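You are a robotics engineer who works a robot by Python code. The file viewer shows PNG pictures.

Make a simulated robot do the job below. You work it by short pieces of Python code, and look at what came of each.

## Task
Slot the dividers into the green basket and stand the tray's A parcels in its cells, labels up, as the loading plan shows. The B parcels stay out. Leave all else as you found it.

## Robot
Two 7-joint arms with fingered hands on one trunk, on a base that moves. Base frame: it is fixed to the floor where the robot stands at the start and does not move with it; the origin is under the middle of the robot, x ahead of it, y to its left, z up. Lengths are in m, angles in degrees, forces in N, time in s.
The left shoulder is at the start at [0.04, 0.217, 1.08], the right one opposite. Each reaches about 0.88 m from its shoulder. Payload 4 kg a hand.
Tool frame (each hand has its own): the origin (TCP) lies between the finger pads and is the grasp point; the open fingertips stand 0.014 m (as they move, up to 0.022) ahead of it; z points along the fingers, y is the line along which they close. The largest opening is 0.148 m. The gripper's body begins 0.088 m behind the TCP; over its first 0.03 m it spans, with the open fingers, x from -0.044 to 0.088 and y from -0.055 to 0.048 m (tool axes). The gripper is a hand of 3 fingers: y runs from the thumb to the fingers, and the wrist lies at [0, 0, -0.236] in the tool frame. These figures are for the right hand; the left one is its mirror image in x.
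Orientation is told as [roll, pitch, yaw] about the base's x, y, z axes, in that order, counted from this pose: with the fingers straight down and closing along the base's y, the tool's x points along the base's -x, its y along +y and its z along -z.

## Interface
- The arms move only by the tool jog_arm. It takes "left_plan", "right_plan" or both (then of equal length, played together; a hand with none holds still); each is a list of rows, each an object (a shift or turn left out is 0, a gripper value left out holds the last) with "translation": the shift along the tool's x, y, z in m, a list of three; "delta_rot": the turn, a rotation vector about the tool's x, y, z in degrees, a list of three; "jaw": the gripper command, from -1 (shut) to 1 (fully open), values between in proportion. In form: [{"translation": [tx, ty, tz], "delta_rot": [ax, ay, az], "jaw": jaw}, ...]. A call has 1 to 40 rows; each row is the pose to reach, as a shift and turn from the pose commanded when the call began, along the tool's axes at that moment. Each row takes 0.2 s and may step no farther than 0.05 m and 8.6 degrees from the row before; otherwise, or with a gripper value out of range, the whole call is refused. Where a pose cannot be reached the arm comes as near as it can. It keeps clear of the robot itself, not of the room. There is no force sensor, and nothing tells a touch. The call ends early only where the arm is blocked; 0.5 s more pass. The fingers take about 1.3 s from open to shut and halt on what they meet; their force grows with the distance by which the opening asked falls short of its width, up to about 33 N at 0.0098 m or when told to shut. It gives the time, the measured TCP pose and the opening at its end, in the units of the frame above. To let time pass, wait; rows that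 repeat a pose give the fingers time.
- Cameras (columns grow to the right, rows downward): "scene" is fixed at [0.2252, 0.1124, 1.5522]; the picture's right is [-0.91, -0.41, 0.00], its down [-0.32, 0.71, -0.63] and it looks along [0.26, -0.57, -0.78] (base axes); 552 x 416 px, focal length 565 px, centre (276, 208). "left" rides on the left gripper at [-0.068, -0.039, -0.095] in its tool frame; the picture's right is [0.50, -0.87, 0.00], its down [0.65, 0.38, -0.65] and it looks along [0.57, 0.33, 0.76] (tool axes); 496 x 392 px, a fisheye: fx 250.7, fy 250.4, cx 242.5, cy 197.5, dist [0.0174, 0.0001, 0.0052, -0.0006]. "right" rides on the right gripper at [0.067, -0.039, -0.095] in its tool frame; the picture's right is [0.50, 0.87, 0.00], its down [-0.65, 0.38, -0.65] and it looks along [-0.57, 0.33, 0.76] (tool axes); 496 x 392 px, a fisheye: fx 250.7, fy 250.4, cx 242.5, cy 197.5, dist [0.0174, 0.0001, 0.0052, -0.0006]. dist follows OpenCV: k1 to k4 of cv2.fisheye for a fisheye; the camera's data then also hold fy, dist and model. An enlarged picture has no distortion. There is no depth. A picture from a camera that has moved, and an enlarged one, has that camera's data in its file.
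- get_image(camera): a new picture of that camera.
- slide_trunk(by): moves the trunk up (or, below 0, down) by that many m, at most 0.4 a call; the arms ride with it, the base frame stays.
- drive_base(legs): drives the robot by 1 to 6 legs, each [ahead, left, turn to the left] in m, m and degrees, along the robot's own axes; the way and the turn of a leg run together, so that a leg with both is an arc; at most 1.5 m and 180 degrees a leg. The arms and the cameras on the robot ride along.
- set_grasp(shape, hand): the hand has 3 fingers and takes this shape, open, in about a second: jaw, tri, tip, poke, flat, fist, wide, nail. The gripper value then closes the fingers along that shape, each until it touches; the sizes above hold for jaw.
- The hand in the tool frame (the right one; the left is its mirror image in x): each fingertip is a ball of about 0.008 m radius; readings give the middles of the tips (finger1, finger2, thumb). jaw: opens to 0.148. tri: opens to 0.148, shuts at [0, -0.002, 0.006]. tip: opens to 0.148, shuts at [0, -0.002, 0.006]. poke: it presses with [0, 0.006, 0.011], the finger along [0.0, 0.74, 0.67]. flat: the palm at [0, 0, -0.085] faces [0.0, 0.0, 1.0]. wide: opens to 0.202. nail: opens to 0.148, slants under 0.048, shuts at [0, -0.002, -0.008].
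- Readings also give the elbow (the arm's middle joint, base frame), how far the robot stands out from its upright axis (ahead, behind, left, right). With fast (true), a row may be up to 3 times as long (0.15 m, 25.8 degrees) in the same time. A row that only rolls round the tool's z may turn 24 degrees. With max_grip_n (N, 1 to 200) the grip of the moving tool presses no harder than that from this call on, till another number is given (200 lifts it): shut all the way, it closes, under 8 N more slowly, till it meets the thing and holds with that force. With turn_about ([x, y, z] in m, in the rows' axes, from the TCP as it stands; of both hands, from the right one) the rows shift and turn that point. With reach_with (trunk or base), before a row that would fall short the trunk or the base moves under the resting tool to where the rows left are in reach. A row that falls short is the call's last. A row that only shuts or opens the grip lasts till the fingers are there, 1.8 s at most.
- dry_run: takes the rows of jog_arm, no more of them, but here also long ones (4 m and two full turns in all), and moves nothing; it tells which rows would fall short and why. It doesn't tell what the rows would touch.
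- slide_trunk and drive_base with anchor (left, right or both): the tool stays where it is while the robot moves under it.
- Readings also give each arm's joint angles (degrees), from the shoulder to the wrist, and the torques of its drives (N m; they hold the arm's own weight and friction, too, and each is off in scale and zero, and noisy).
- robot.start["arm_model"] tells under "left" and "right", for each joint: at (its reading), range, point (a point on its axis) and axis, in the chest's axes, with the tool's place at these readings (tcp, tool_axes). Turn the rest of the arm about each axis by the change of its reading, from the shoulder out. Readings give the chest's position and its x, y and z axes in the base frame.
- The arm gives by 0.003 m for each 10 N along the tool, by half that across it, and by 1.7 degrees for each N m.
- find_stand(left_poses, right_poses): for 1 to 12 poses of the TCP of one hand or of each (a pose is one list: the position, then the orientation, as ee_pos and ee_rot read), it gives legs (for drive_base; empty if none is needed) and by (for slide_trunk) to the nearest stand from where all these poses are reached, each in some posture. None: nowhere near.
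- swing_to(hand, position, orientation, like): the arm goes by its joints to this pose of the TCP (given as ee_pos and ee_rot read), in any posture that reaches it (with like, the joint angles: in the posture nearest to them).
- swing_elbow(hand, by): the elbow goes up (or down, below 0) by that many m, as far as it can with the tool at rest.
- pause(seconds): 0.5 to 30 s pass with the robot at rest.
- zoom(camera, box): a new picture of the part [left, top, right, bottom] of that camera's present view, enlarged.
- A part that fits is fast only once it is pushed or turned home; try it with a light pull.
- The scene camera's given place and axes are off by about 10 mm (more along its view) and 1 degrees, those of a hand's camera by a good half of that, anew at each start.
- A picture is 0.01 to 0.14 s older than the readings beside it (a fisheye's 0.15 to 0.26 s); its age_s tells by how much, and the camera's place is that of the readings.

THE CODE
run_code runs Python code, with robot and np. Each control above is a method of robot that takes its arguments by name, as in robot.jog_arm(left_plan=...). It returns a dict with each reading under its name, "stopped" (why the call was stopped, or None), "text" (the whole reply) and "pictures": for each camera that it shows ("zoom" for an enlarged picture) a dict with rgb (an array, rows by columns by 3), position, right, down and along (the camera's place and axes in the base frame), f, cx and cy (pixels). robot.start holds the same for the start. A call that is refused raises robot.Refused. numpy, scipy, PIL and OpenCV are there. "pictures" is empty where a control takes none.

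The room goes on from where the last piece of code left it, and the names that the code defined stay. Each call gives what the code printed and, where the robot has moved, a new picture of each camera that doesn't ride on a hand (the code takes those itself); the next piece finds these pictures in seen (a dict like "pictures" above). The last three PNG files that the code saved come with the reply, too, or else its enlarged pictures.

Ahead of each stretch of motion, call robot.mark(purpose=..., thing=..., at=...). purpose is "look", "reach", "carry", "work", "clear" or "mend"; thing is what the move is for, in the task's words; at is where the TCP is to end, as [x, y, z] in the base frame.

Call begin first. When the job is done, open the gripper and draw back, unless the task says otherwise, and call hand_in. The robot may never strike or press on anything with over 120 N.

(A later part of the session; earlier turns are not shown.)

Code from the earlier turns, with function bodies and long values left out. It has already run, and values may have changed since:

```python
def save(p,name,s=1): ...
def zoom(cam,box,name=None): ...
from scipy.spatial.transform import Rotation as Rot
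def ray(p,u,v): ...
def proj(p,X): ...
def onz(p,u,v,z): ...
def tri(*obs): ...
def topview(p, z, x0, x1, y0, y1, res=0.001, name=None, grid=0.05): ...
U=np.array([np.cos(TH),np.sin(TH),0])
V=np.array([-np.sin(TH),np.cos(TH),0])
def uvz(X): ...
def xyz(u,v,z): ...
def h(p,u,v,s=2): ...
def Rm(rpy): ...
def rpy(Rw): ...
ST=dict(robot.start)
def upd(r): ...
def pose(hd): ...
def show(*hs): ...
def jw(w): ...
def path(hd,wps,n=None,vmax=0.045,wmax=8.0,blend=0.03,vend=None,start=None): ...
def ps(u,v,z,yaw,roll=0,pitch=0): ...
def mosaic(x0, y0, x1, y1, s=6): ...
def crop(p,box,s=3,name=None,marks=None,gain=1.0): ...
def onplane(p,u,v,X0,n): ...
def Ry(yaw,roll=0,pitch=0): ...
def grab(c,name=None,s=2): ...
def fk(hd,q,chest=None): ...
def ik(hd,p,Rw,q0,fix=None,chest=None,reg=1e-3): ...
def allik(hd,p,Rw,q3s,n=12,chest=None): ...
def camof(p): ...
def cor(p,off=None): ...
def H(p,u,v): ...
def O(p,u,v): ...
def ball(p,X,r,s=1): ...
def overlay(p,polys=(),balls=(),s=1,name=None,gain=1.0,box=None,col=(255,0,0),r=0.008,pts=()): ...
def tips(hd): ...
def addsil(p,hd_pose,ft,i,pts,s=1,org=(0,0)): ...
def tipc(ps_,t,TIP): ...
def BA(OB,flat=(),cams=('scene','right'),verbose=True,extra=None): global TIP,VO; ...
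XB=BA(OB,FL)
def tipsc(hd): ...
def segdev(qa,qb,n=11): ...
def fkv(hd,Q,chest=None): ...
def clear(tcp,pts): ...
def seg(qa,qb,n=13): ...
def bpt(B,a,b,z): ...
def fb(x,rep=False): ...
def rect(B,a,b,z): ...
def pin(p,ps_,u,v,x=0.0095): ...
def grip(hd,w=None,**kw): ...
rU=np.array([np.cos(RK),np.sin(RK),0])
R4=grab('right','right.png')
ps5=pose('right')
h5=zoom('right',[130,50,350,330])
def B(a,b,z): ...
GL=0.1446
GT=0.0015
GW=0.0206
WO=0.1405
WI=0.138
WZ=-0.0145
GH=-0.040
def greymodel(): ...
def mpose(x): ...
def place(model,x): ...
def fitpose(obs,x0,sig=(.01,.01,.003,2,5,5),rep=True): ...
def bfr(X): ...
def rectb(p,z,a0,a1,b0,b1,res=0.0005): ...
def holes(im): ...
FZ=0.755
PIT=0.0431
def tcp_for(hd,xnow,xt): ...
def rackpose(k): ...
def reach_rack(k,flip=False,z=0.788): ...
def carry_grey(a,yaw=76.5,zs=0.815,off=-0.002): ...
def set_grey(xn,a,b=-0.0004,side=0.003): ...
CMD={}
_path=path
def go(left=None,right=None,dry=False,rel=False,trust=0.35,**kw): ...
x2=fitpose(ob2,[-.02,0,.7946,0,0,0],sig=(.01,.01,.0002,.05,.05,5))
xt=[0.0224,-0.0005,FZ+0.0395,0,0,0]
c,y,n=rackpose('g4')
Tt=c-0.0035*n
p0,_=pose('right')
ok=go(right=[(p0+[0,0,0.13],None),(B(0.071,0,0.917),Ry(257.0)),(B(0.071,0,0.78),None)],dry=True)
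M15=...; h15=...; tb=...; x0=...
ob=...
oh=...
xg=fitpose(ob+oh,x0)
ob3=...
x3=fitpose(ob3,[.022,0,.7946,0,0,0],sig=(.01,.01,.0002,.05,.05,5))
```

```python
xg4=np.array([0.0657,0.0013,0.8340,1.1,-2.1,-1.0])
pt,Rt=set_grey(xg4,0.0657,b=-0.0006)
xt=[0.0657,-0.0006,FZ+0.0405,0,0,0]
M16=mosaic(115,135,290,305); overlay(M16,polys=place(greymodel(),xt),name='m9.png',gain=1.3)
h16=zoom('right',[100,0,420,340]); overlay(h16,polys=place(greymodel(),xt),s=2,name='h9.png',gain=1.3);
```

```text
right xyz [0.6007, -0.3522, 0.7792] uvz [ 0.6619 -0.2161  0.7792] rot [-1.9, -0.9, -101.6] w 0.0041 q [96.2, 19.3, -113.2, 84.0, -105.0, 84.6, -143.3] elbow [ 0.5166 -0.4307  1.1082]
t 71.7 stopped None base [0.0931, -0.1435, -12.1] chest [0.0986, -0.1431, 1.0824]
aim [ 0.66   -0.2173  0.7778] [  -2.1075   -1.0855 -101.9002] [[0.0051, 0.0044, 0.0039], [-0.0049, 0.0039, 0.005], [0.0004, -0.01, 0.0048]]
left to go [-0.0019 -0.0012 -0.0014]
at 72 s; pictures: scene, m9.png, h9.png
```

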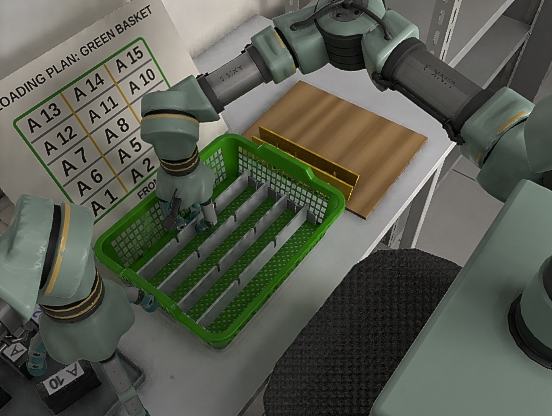

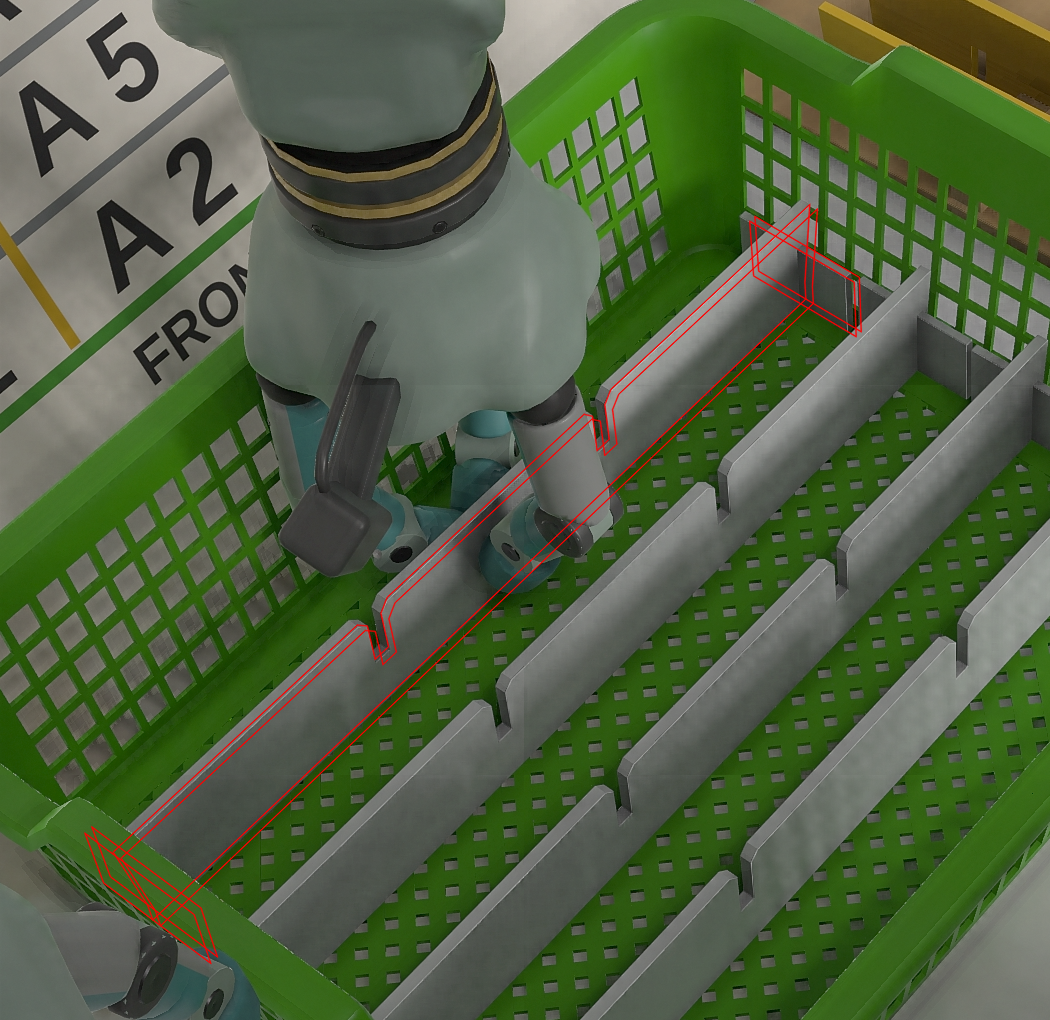

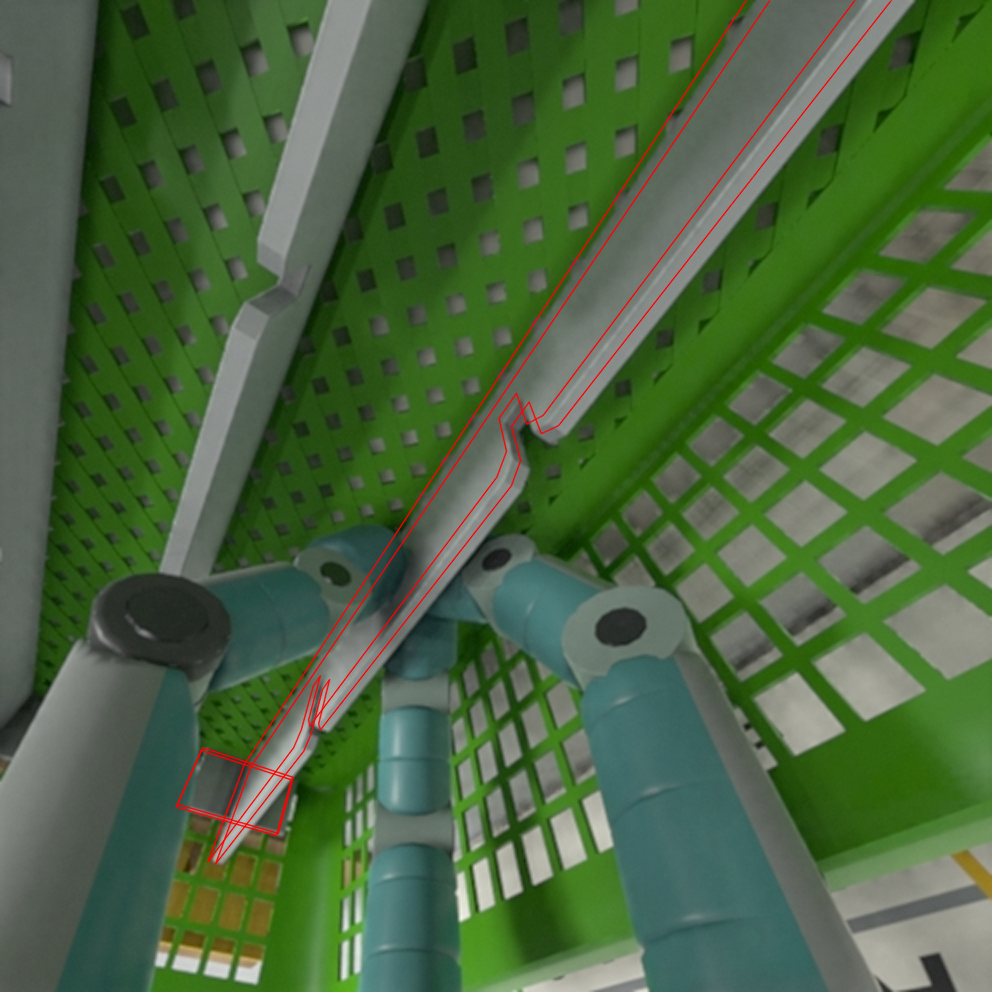

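```python
print('PIP closed',pin(h5,ps5,111/2,528/2),'DIP',pin(h5,ps5,362/2,462/2),' w.03',pin(R4,ps5,182/2,381/2),pin(R4,ps5,341/2,332/2))
p0,Rw=pose('right')
go(right=[(p0-0.0015*U-0.0012*V+[0,0,-0.0006],None)],n=1,rel=True); print(bfr(pt)-bfr(pose('right')[0]))
robot.mark(purpose='clear',thing='grey divider',at=list(map(float,p0+[0,0,0.1])))
grip('right',0.022)
c,y,n=rackpose('y2'); T=c+0.004*n; T[2]=0.799
p0,Rw=pose('right'); up=p0.copy(); up[2]=0.89; ov=T.copy(); ov[2]=0.895
wp=[(p0+[0,0,0.035],None,None,0.025),(up,Ry(258)),(up+(ov-up)*0.33,Ry(168)),(up+(ov-up)*0.67,Ry(79)),(ov,Ry(y)),(T+[0,0,0.03],None,None,0.035)]
robot.mark(purpose='reach',thing='yellow divider',at=list(map(float,T)))
rows=path('right',wp,wmax=16); print(len(rows))
try:
    print(robot.dry_run(right_plan=rows)['text'])
except robot.Refused as ex: print(ex)
```

```text
PIP closed [ 0.0095 -0.0446 -0.0411] DIP [ 0.0095 -0.0235 -0.0154]  w.03 [ 0.0095 -0.053  -0.0433] [ 0.0095 -0.0333 -0.0164]
[-0.0002  0.     -0.0016]
23
right hand would fall short: row 16, 17, 18, 19, 20, 21, 22, 23 (row 16: joint 7 at its end (1 is at the shoulder); short by 0.006 m and 150.0 degrees; another posture of the arm reaches the last pose; with reach_with the robot looks for a place from which the rows are in reach)
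right fingertips at the last pose, as now bent (base frame): [[0.473, -0.561, 0.823], [0.504, -0.566, 0.823], [0.483, -0.593, 0.823]]
at 74 s; pictures: scene
```

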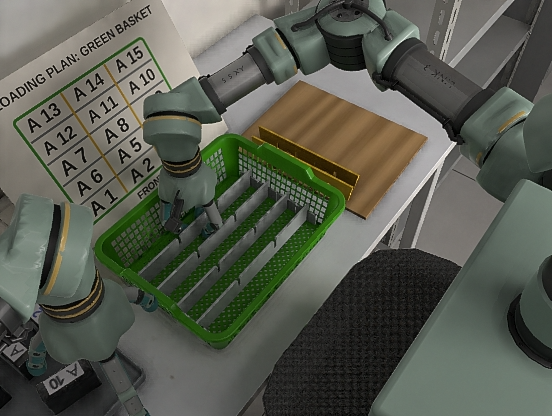

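```python
def path(*a,**k):
    rows=_path(*a,**k); prev=np.zeros(3)
    for r in rows:
        v=np.array(r['delta_rot']); m=np.linalg.norm(v)
        if m>90:
            alt=v*(1-360/m)
            if np.linalg.norm(alt-prev)<np.linalg.norm(v-prev): v=alt
        r['delta_rot']=v.tolist(); prev=v
    return rows
rows=path('right',wp,wmax=16); print(np.round([r['delta_rot'] for r in rows]))
try:
    print(robot.dry_run(right_plan=rows)['text'])
except robot.Refused as ex: print(ex)
show('right')
```

```text
[[  0.  -0.   0.]
 [ -0.   0.   0.]
 [ -1.   1.   0.]
 [ -2.   1.   5.]
 [ -2.   1.  21.]
 [ -2.   2.  37.]
 [ -1.   2.  53.]
 [ -1.   2.  69.]
 [ -1.   2.  85.]
 [ -1.   2. 100.]
 [ -0.   3. 116.]
 [  0.   3. 132.]
 [  1.   3. 148.]
 [  1.   3. 164.]
 [  2.   3. 180.]
 [  2.   3. 196.]
 [  3.   3. 211.]
 [  4.   3. 227.]
 [  5.   3. 243.]
 [  6.   2. 259.]
 [  7.   2. 268.]
 [  7.   2. 268.]
 [  7.   2. 268.]]
every row is in reach
right fingertips at the last pose, as now bent (base frame): [[0.473, -0.561, 0.823], [0.504, -0.566, 0.823], [0.483, -0.593, 0.823]]
right xyz [0.5978, -0.3543, 0.7761] uvz [ 0.6596 -0.2188  0.7761] rot [-1.9, -1.0, -101.7] w 0.0238 q [96.0, 19.7, -113.4, 84.7, -105.2, 84.4, -142.9] elbow [ 0.5162 -0.4324  1.1099]
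t 73.5 stopped None base [0.093, -0.1435, -12.2] chest [0.099, -0.1433, 1.0823]
at 74 s; pictures: scene
```

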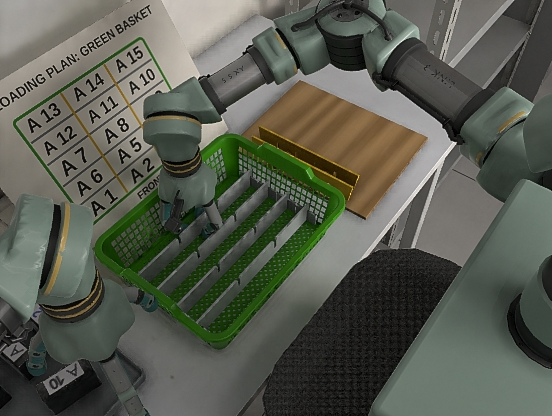

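```python
CMD.pop('right',None)
go(right=wp,wmax=14,fast=True); show('right'); print('aim',uvz(T+[0,0,0.03]))
M17=mosaic(115,135,330,335)
tg=[[-0.0632,0,0.796,0,0,0],[-0.0206,0,0.796,0,0,0],[0.0228,0,0.796,0,0,0],[0.0657,0,0.796,0,0,0]]
overlay(M17,polys=sum([place(greymodel()[:2],x) for x in tg],[]),name='m9.png',gain=1.3)
h17=zoom('right',[100,0,420,340]); overlay(h17,s=2,name='h9.png',gain=1.3,pts=[XB[k] for k in('y2n','y1n','y1f','y2f')]);
```

```text
right xyz [0.4858, -0.5749, 0.8291] uvz [ 0.5971 -0.4582  0.8291] rot [0.3, 0.0, -10.3] w 0.0234 q [91.5, 58.9, -95.1, 104.2, -122.7, 103.7, 100.9] elbow [ 0.3755 -0.634   1.086 ]
t 79.8 stopped None base [0.093, -0.1435, -12.1] chest [0.0983, -0.1455, 1.083]
aim [ 0.5999 -0.4571  0.829 ]
at 80 s; pictures: scene, m9.png, h9.png
```

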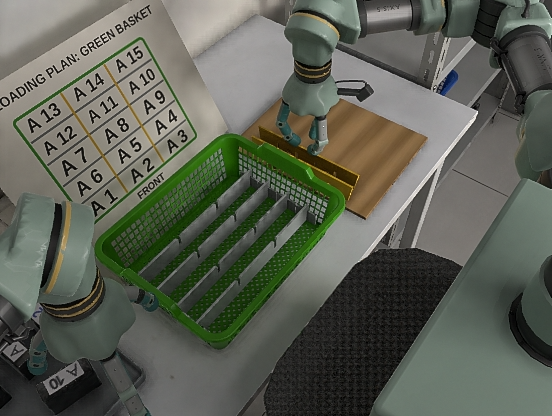

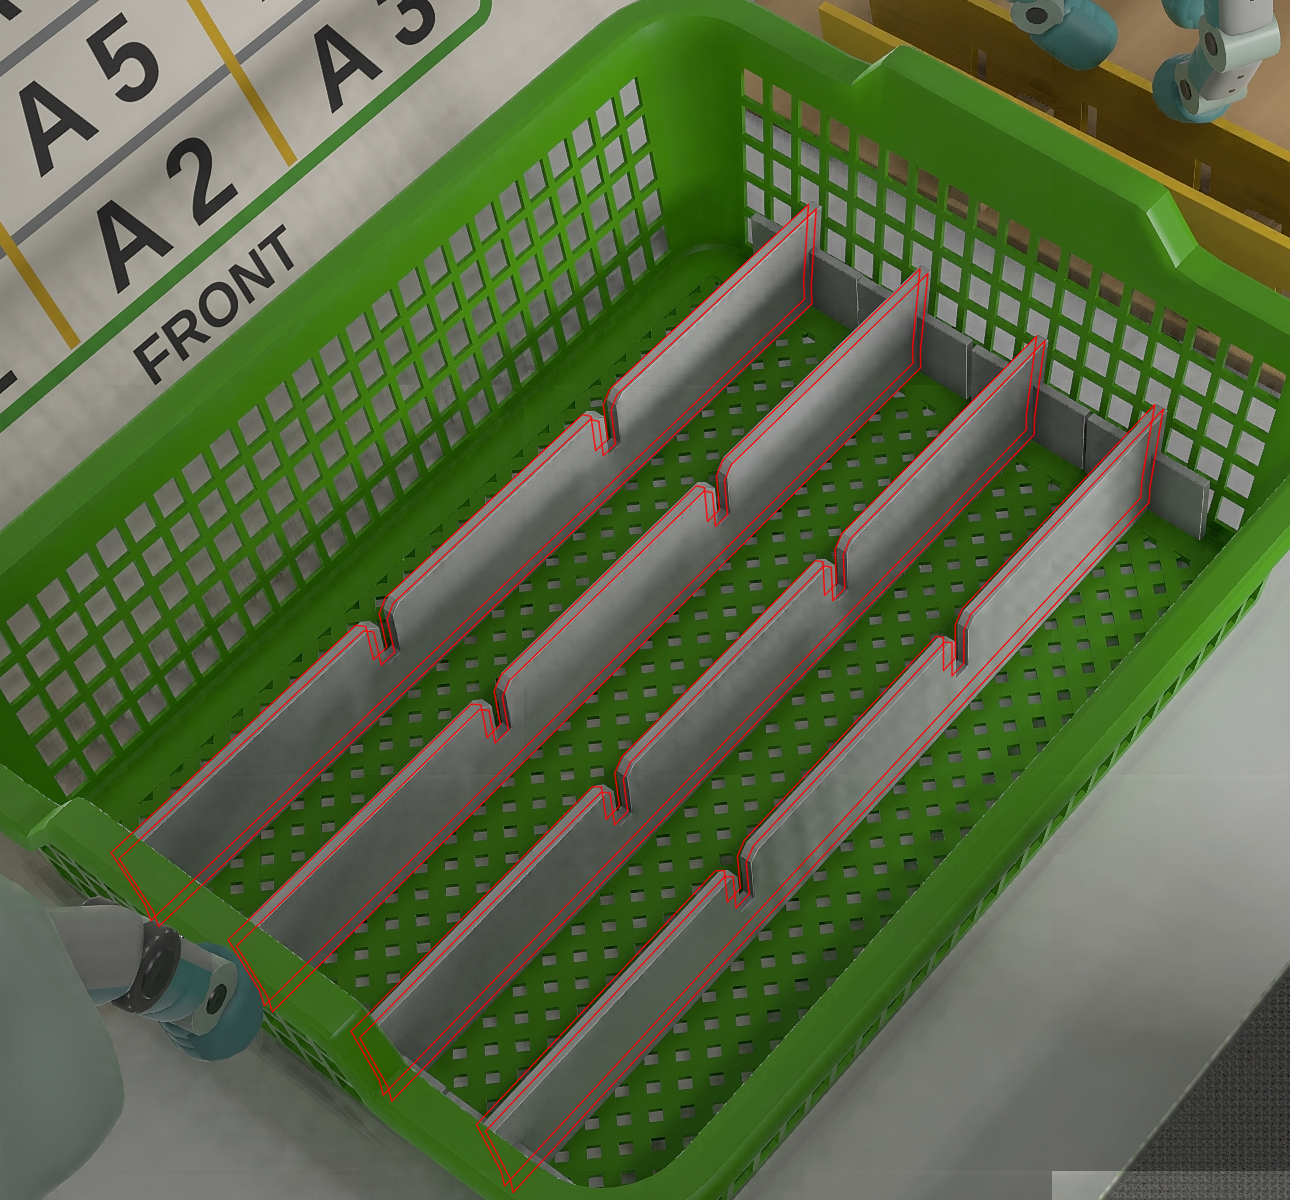

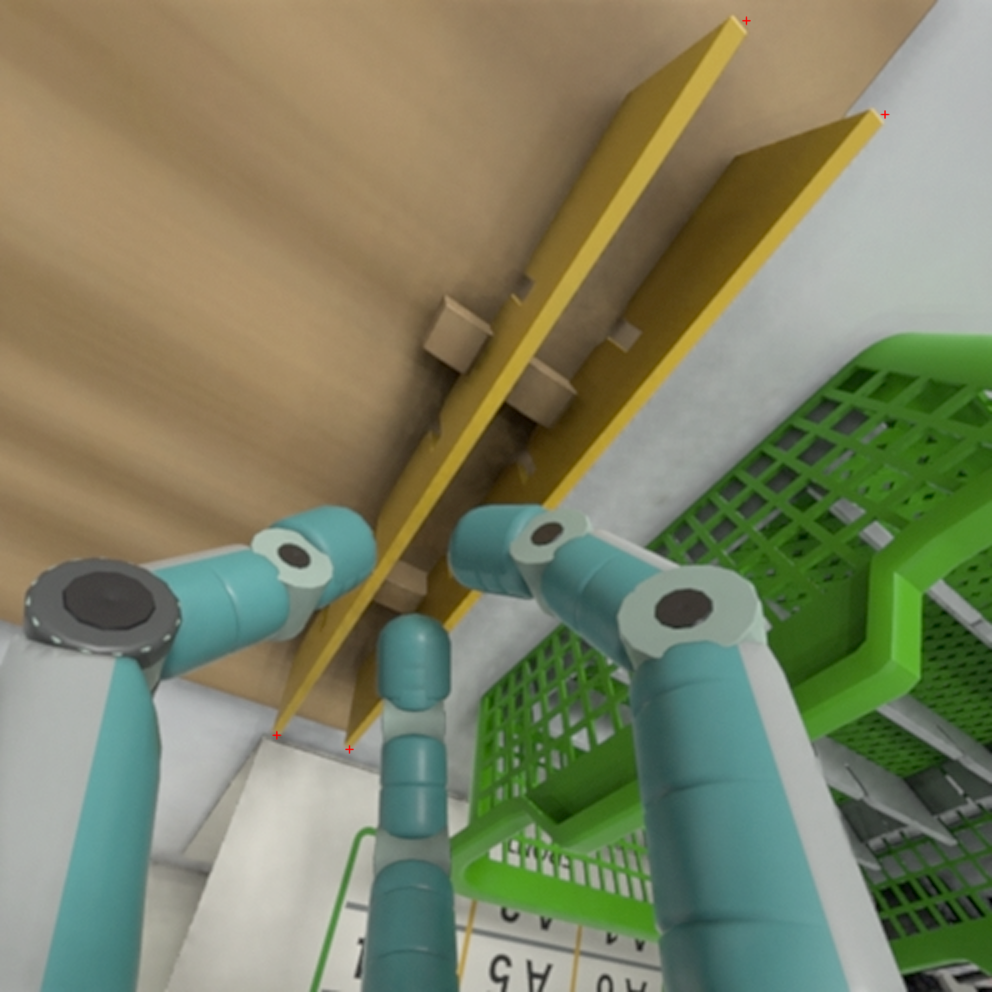

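```python
go(right=[(T,Ry(y),None,0.015)],rel=True); show('right'); print('aim',uvz(T))
grip('right',max_grip_n=25); print(ST['right_fingertips'],ST['right_gripper_width'])
def carry_yellow(b,zs=0.842):
    p0,_=pose('right')
    robot.mark(purpose='carry',thing='yellow divider',at=list(map(float,B(0.0012,b+0.003,0.805))))
    go(right=[(p0+[0,0,0.03],None,None,0.015),(p0+[0,0,0.125],None),(B(0.0012,b+0.003,0.92),Ry(-12.3)),(B(0.0012,b+0.003,0.875),None,None,0.035),(B(0.0012,b+0.003,zs),None,None,0.02)]); show('right'); print(ST['right_fingertips'])
carry_yellow(0.047,0.845)
YL=0.1116;YB=0.1063
def yelmodel():
    prof=[(-YL,0),(YL,0),(YB,GH)]
    for c in(1.5,.5,-.5,-1.5):
        c*=PIT; prof+=[(c+.006,GH),(c+.00275,GH+.004),(c+.00275,-.02),(c-.00275,-.02),(c-.00275,GH+.004),(c-.006,GH)]
    prof+=[(-YB,GH),(-YL,0)]
    return [np.array([(a,b,z) for a,z in prof]) for b in(-GT,GT)]
p,_=pose('right'); tb=bfr(p); x0=[tb[0],tb[1]-0.003,tb[2]+0.002,0,0,0]
M18=mosaic(115,170,270,310); overlay(M18,name='m9.png',gain=1.3)
h18=zoom('right',[100,0,420,340]); overlay(h18,s=2,name='h9.png',gain=1.3);
```

```text
right xyz [0.4884, -0.5735, 0.7998] uvz [ 0.5994 -0.4563  0.7998] rot [-0.4, 0.2, -10.3] w 0.0234 q [87.8, 57.8, -95.4, 103.1, -124.2, 100.5, 102.6] elbow [ 0.3805 -0.6294  1.0713]
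t 81.2 stopped None base [0.093, -0.1435, -12.1] chest [0.0984, -0.1455, 1.083]
aim [ 0.5999 -0.4571  0.799 ]
[[0.0053, 0.0044, 0.0042], [-0.005, 0.0026, 0.0056], [-0.0003, -0.011, 0.0049]] 0.0053
right xyz [0.542, -0.2886, 0.843] uvz [ 0.591  -0.1665  0.843 ] rot [-0.2, 0.0, -12.2] w 0.0054 q [89.2, 20.6, -89.2, 102.1, -126.8, 110.6, 135.6] elbow [ 0.5134 -0.4362  1.0805]
t 86.8 stopped None base [0.093, -0.1435, -12.1] chest [0.0991, -0.1436, 1.0822]
[[0.0053, 0.0044, 0.0042], [-0.005, 0.0026, 0.0056], [-0.0003, -0.009, 0.0048]]
at 87 s; pictures: scene, m9.png, h9.png
```

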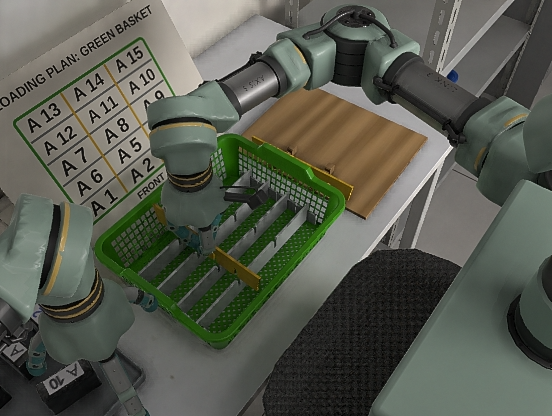

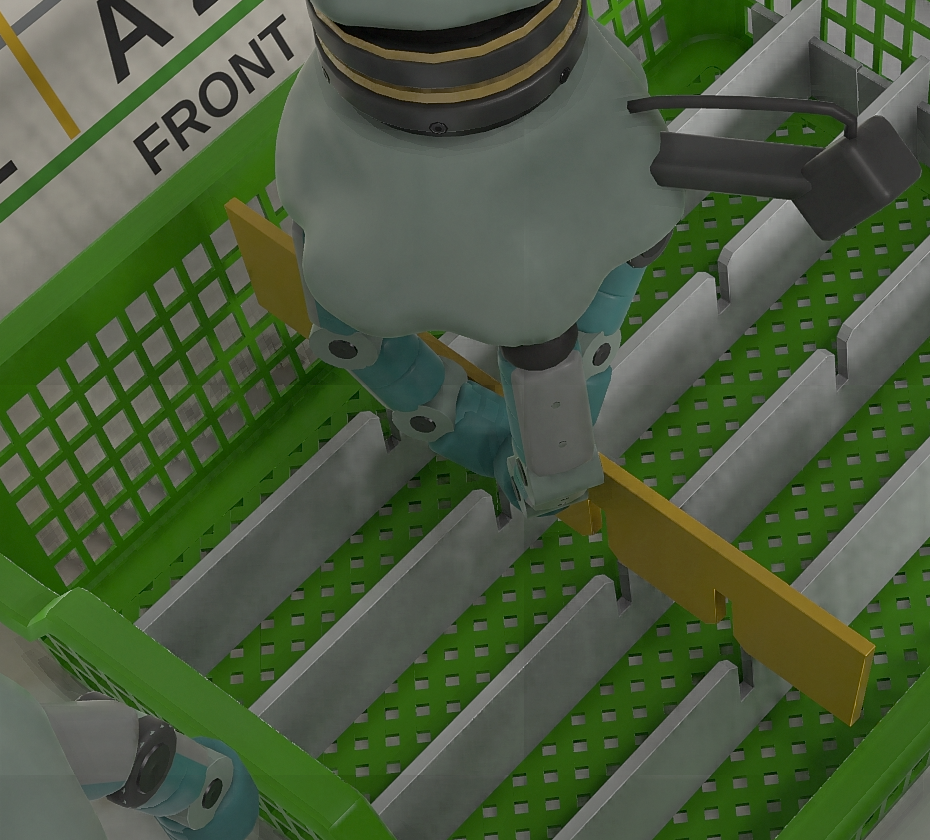

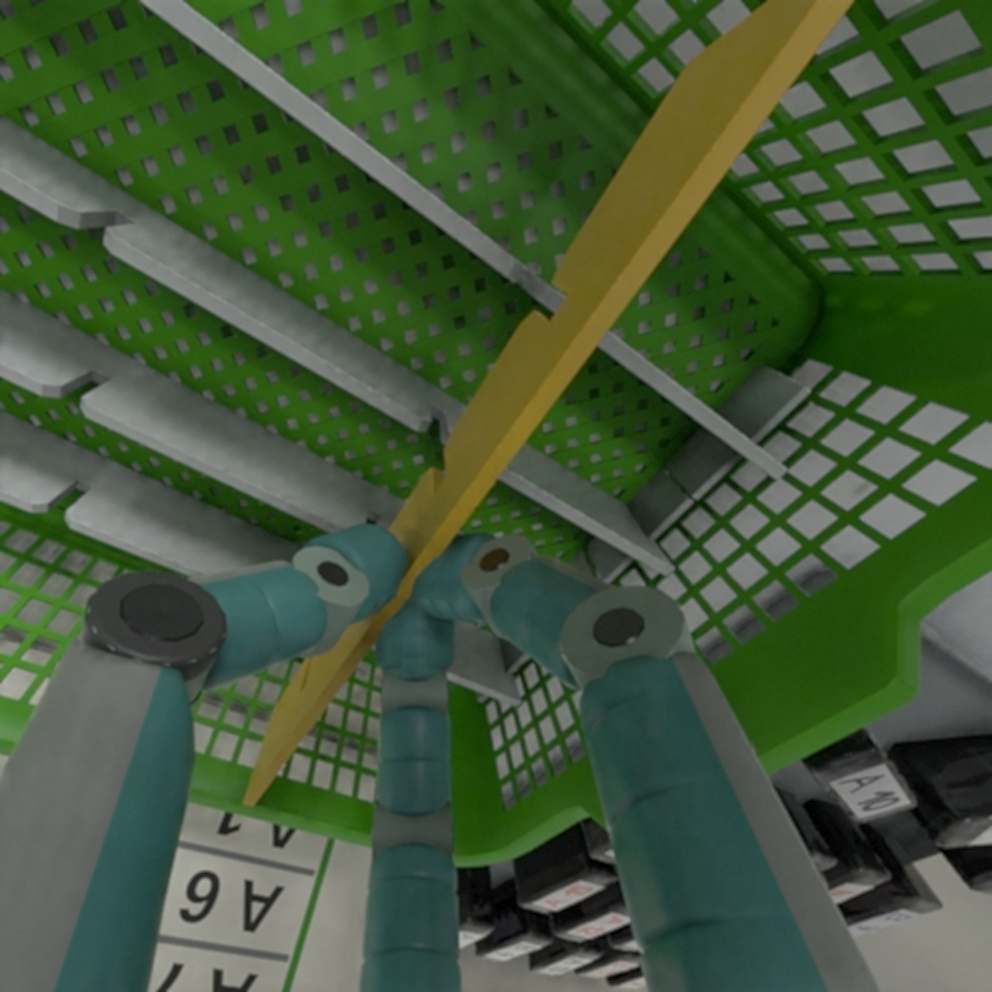

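```python
h18b=zoom('right',[280,0,470,150]); save(h18b,'h9b.png',2)
ob=[(M18,225,206,(YL,GT,0)),(M18,236,198,(YL,-GT,0)),(M18,865,654,(-YL,GT,0)),(M18,875,646,(-YL,-GT,0)),(M18,851,725,(-YB,GT,GH)),(M18,260,304,(YB,GT,GH)),(M18,714,588,(-1.5*PIT+.00275,GT,-.02))]
oh=[(h18,243/2,802/2,(YL,-GT,0)),(h18,254/2,807/2,(YL,GT,0)),(h18,686/2,66/2,(-YB,-GT,GH)),(h18,262/2,733/2,(YB,-GT,GH))]
fitpose(ob,x0); xy=fitpose(ob+oh,x0); print(tb)
overlay(M18,polys=place(yelmodel(),xy),name='m9.png',gain=1.3)
overlay(h18,polys=place(yelmodel(),xy)+sum([place(greymodel()[:2],x) for x in tg],[]),s=2,name='h9.png',gain=1.3)
overlay(h18b,polys=place(yelmodel(),xy),s=2,name='h9b.png',gain=1.3);
```

```text
pose [ 0.0016  0.0458  0.8442  0.3985 -0.8965 -0.9932] res mm [0.3 0.7 0.2 0.3 0.1 0.2 0.5]
pose [ 0.0016  0.0458  0.8443  0.0666 -1.1143 -0.9297] res mm [ 0.6  0.9  0.3  0.3  0.2  0.3  0.5  0.7  1.   0.  12.5]
[0.0012 0.0502 0.843 ]
at 87 s; pictures: m9.png, h9.png, h9b.png
```

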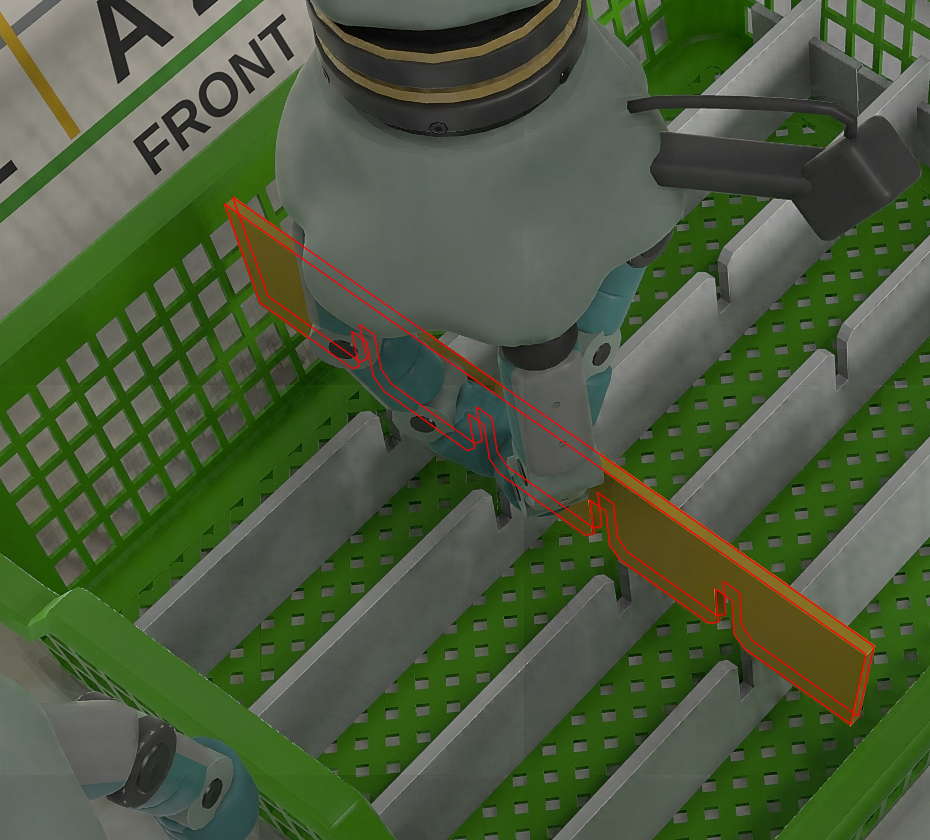

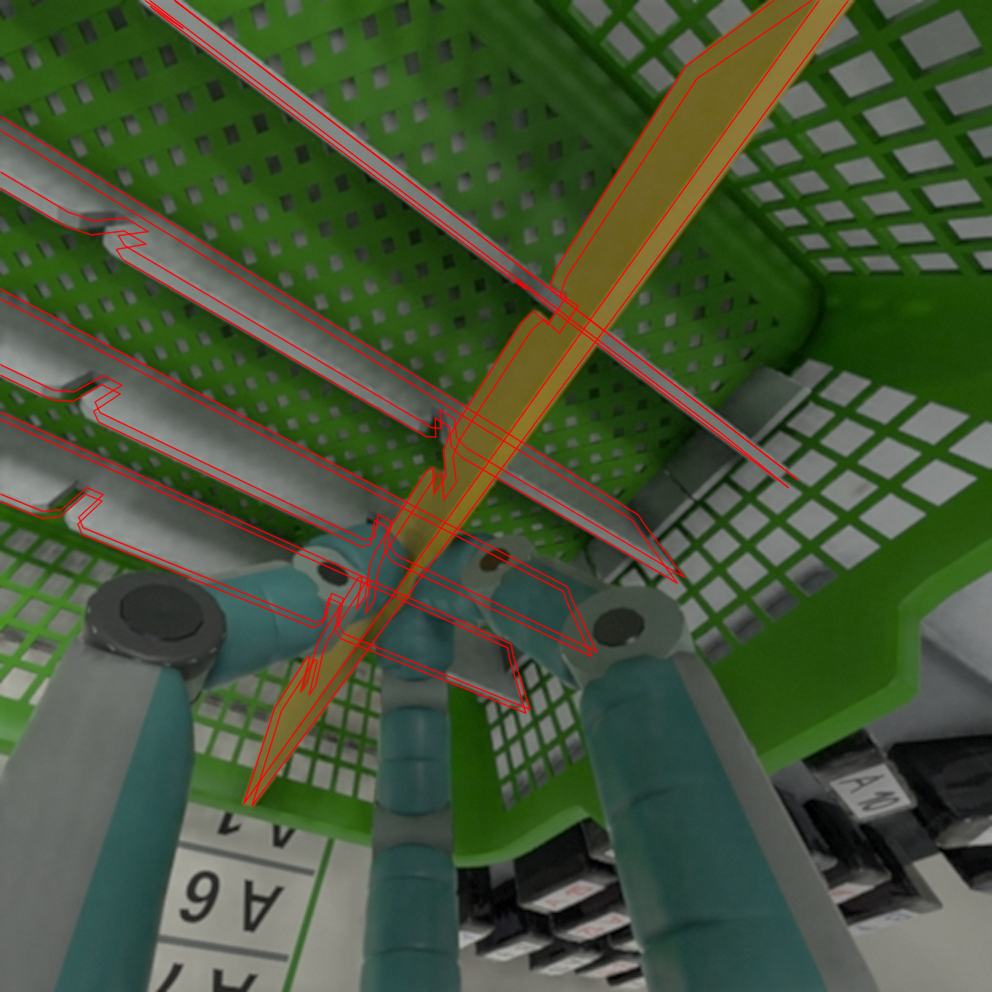

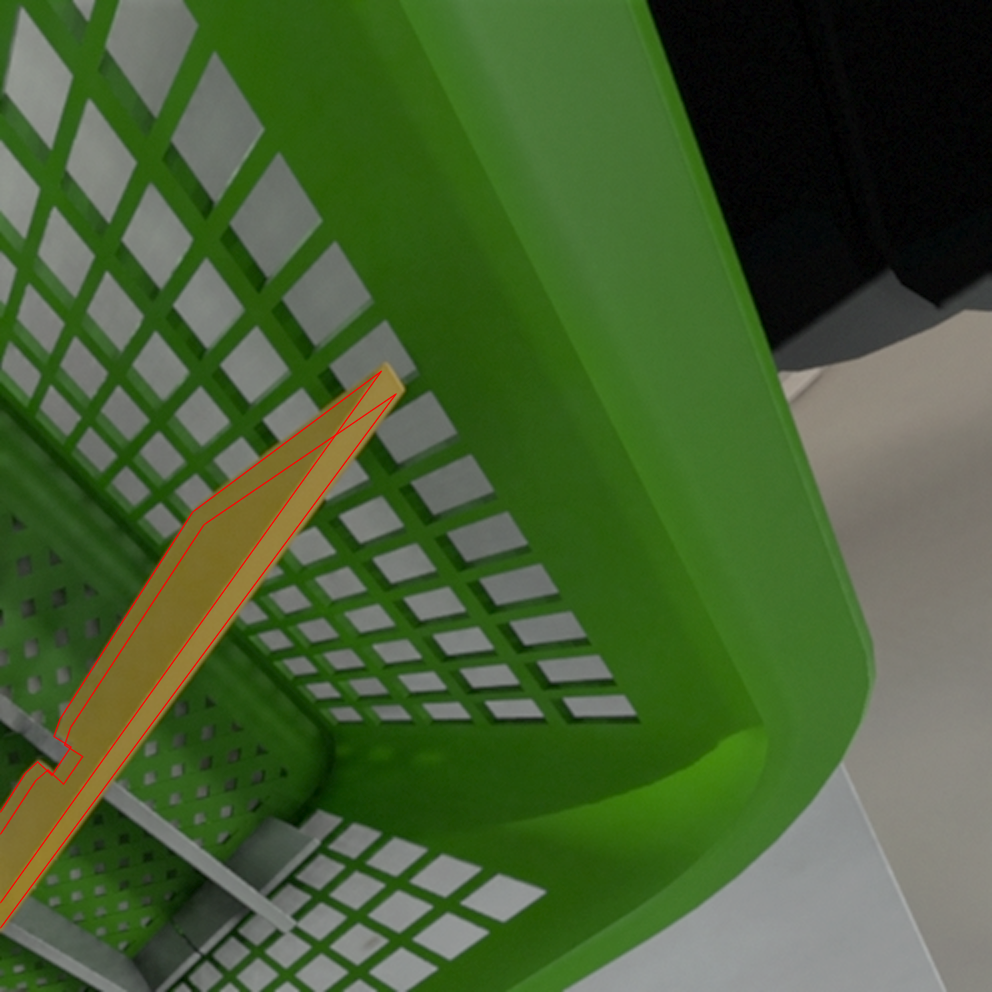

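```python
xy2=np.array([0.0016,0.0458,0.8443,0.2,-1.0,-0.95])
pt,Rt=tcp_for('right',xy2,[0.0012,0.0460,0.808,0,0,0])
robot.mark(purpose='work',thing='yellow divider',at=list(map(float,pt)))
go(right=[(pt+[0,0,0.033],Rt,None,0.003),(pt,None,None,0.006)]); show('right'); print('left to go',bfr(pt)-bfr(pose('right')[0]),rpy(Rt),ST['right_fingertips'])
xt=[0.0012,0.0460,0.808,0,0,0]
M19=mosaic(115,170,280,320); overlay(M19,polys=place(yelmodel(),xt),name='m9.png',gain=1.3)
h19=zoom('right',[100,0,420,340]); overlay(h19,polys=place(yelmodel(),xt),s=2,name='h9.png',gain=1.3);
```

```text
right xyz [0.5427, -0.2875, 0.8075] uvz [ 0.5915 -0.1653  0.8075] rot [-0.6, 1.0, -11.3] w 0.0054 q [85.6, 19.9, -90.9, 100.2, -128.4, 108.0, 134.9] elbow [ 0.5156 -0.4315  1.0529]
t 89.2 stopped None base [0.093, -0.1435, -12.1] chest [0.0991, -0.1436, 1.0822]
left to go [-0.0009 -0.001  -0.0008] [ -0.3817   1.0035 -11.2533] [[0.0053, 0.0044, 0.0042], [-0.005, 0.0026, 0.0056], [-0.0003, -0.009, 0.0048]]
at 89 s; pictures: scene, m9.png, h9.png
```

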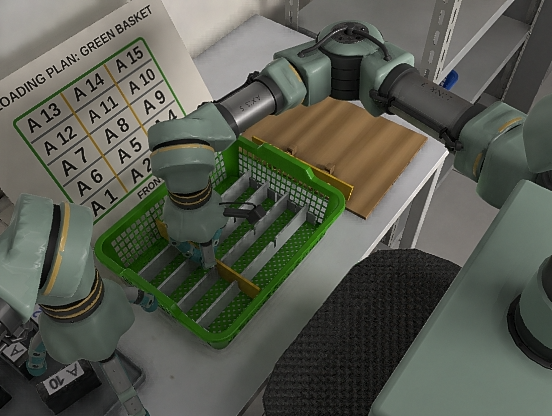

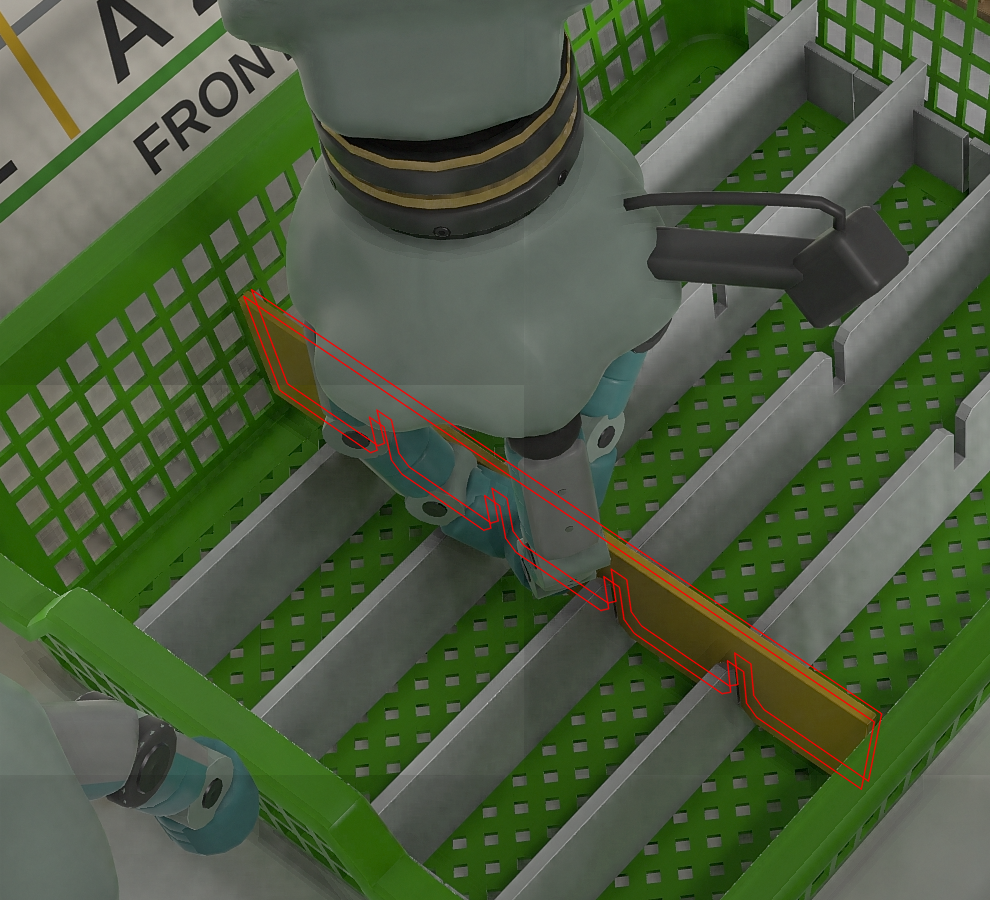

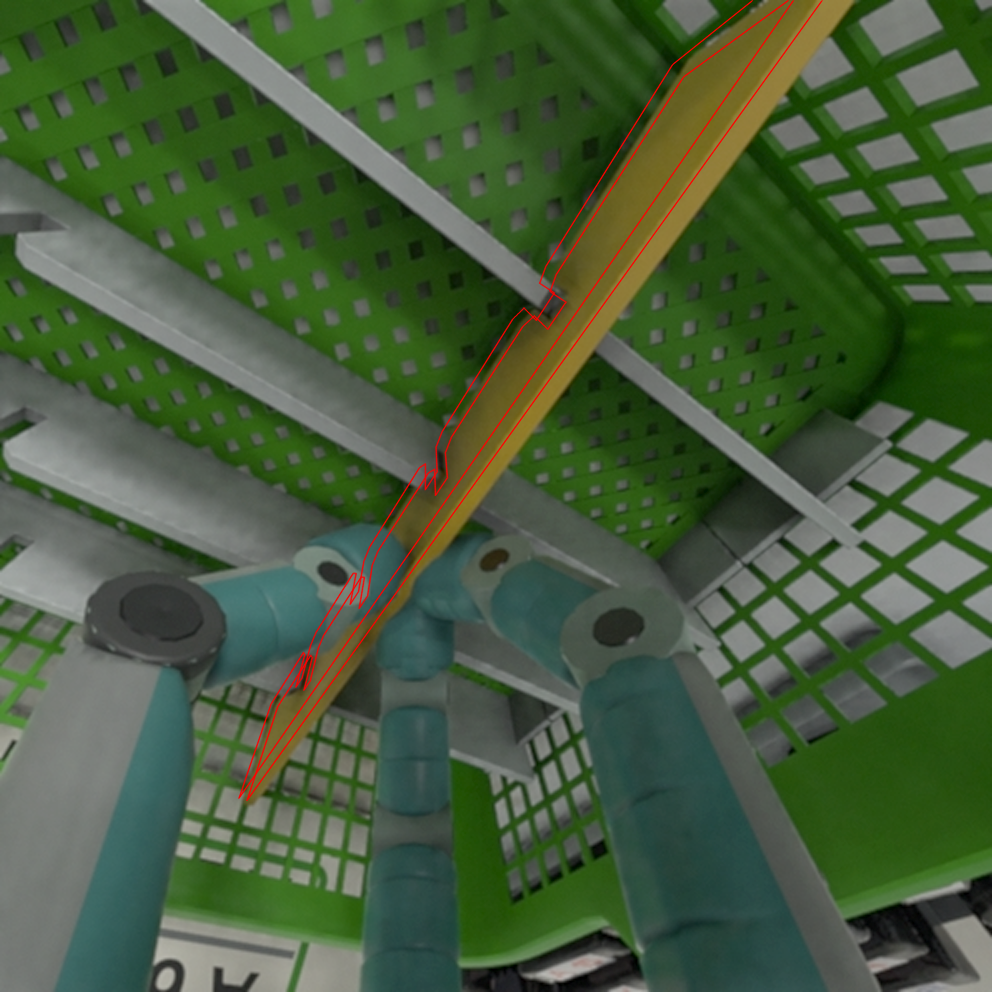

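```python
p0,Rw=pose('right')
go(right=[(p0-0.001*V-0.0005*U+[0,0,-0.003],None)],n=1,rel=True); show('right')
robot.mark(purpose='clear',thing='yellow divider',at=list(map(float,p0+[0,0,0.09])))
grip('right',0.014)
c,y,n=rackpose('y1'); T=c+0.004*n; T[2]=0.799
Rl=Rot.from_rotvec(np.radians(5)*rU).as_matrix()@Ry(y)
p0,Rw=pose('right'); up=p0.copy(); up[2]=0.895; ov=T.copy(); ov[2]=0.895
robot.mark(purpose='reach',thing='yellow divider',at=list(map(float,T)))
go(right=[(p0+[0,0,0.025],None,None,0.02),(up,None,jw(0.021)),(ov-0.006*n,Rl),(T+[0,0,0.022]-0.001*n,None,None,0.03)]); show('right')
M20=mosaic(115,110,350,335); overlay(M20,polys=place(yelmodel(),[0.0012,0.046,0.796,0,0,0]),name='m9.png',gain=1.3)
h20=zoom('right',[100,0,420,340]); overlay(h20,s=2,name='h9.png',gain=1.3,pts=[XB[k] for k in('y1n','y1f')]);
```

```text
right xyz [0.5415, -0.287, 0.804] uvz [ 0.5902 -0.1651  0.804 ] rot [-0.4, 1.0, -11.4] w 0.0054 q [85.3, 20.0, -91.0, 100.3, -128.6, 107.8, 135.1] elbow [ 0.518  -0.4316  1.055 ]
t 90.0 stopped None base [0.093, -0.1435, -12.1] chest [0.0991, -0.1436, 1.0822]
right xyz [0.4881, -0.5451, 0.8207] uvz [ 0.593  -0.4286  0.8207] rot [5.2, 0.0, -10.7] w 0.021 q [86.5, 58.6, -89.7, 105.6, -120.4, 101.3, 103.7] elbow [ 0.3795 -0.6318  1.0693]
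t 95.1 stopped None base [0.093, -0.1435, -12.1] chest [0.098, -0.1452, 1.0827]
at 95 s; pictures: scene, m9.png, h9.png
```

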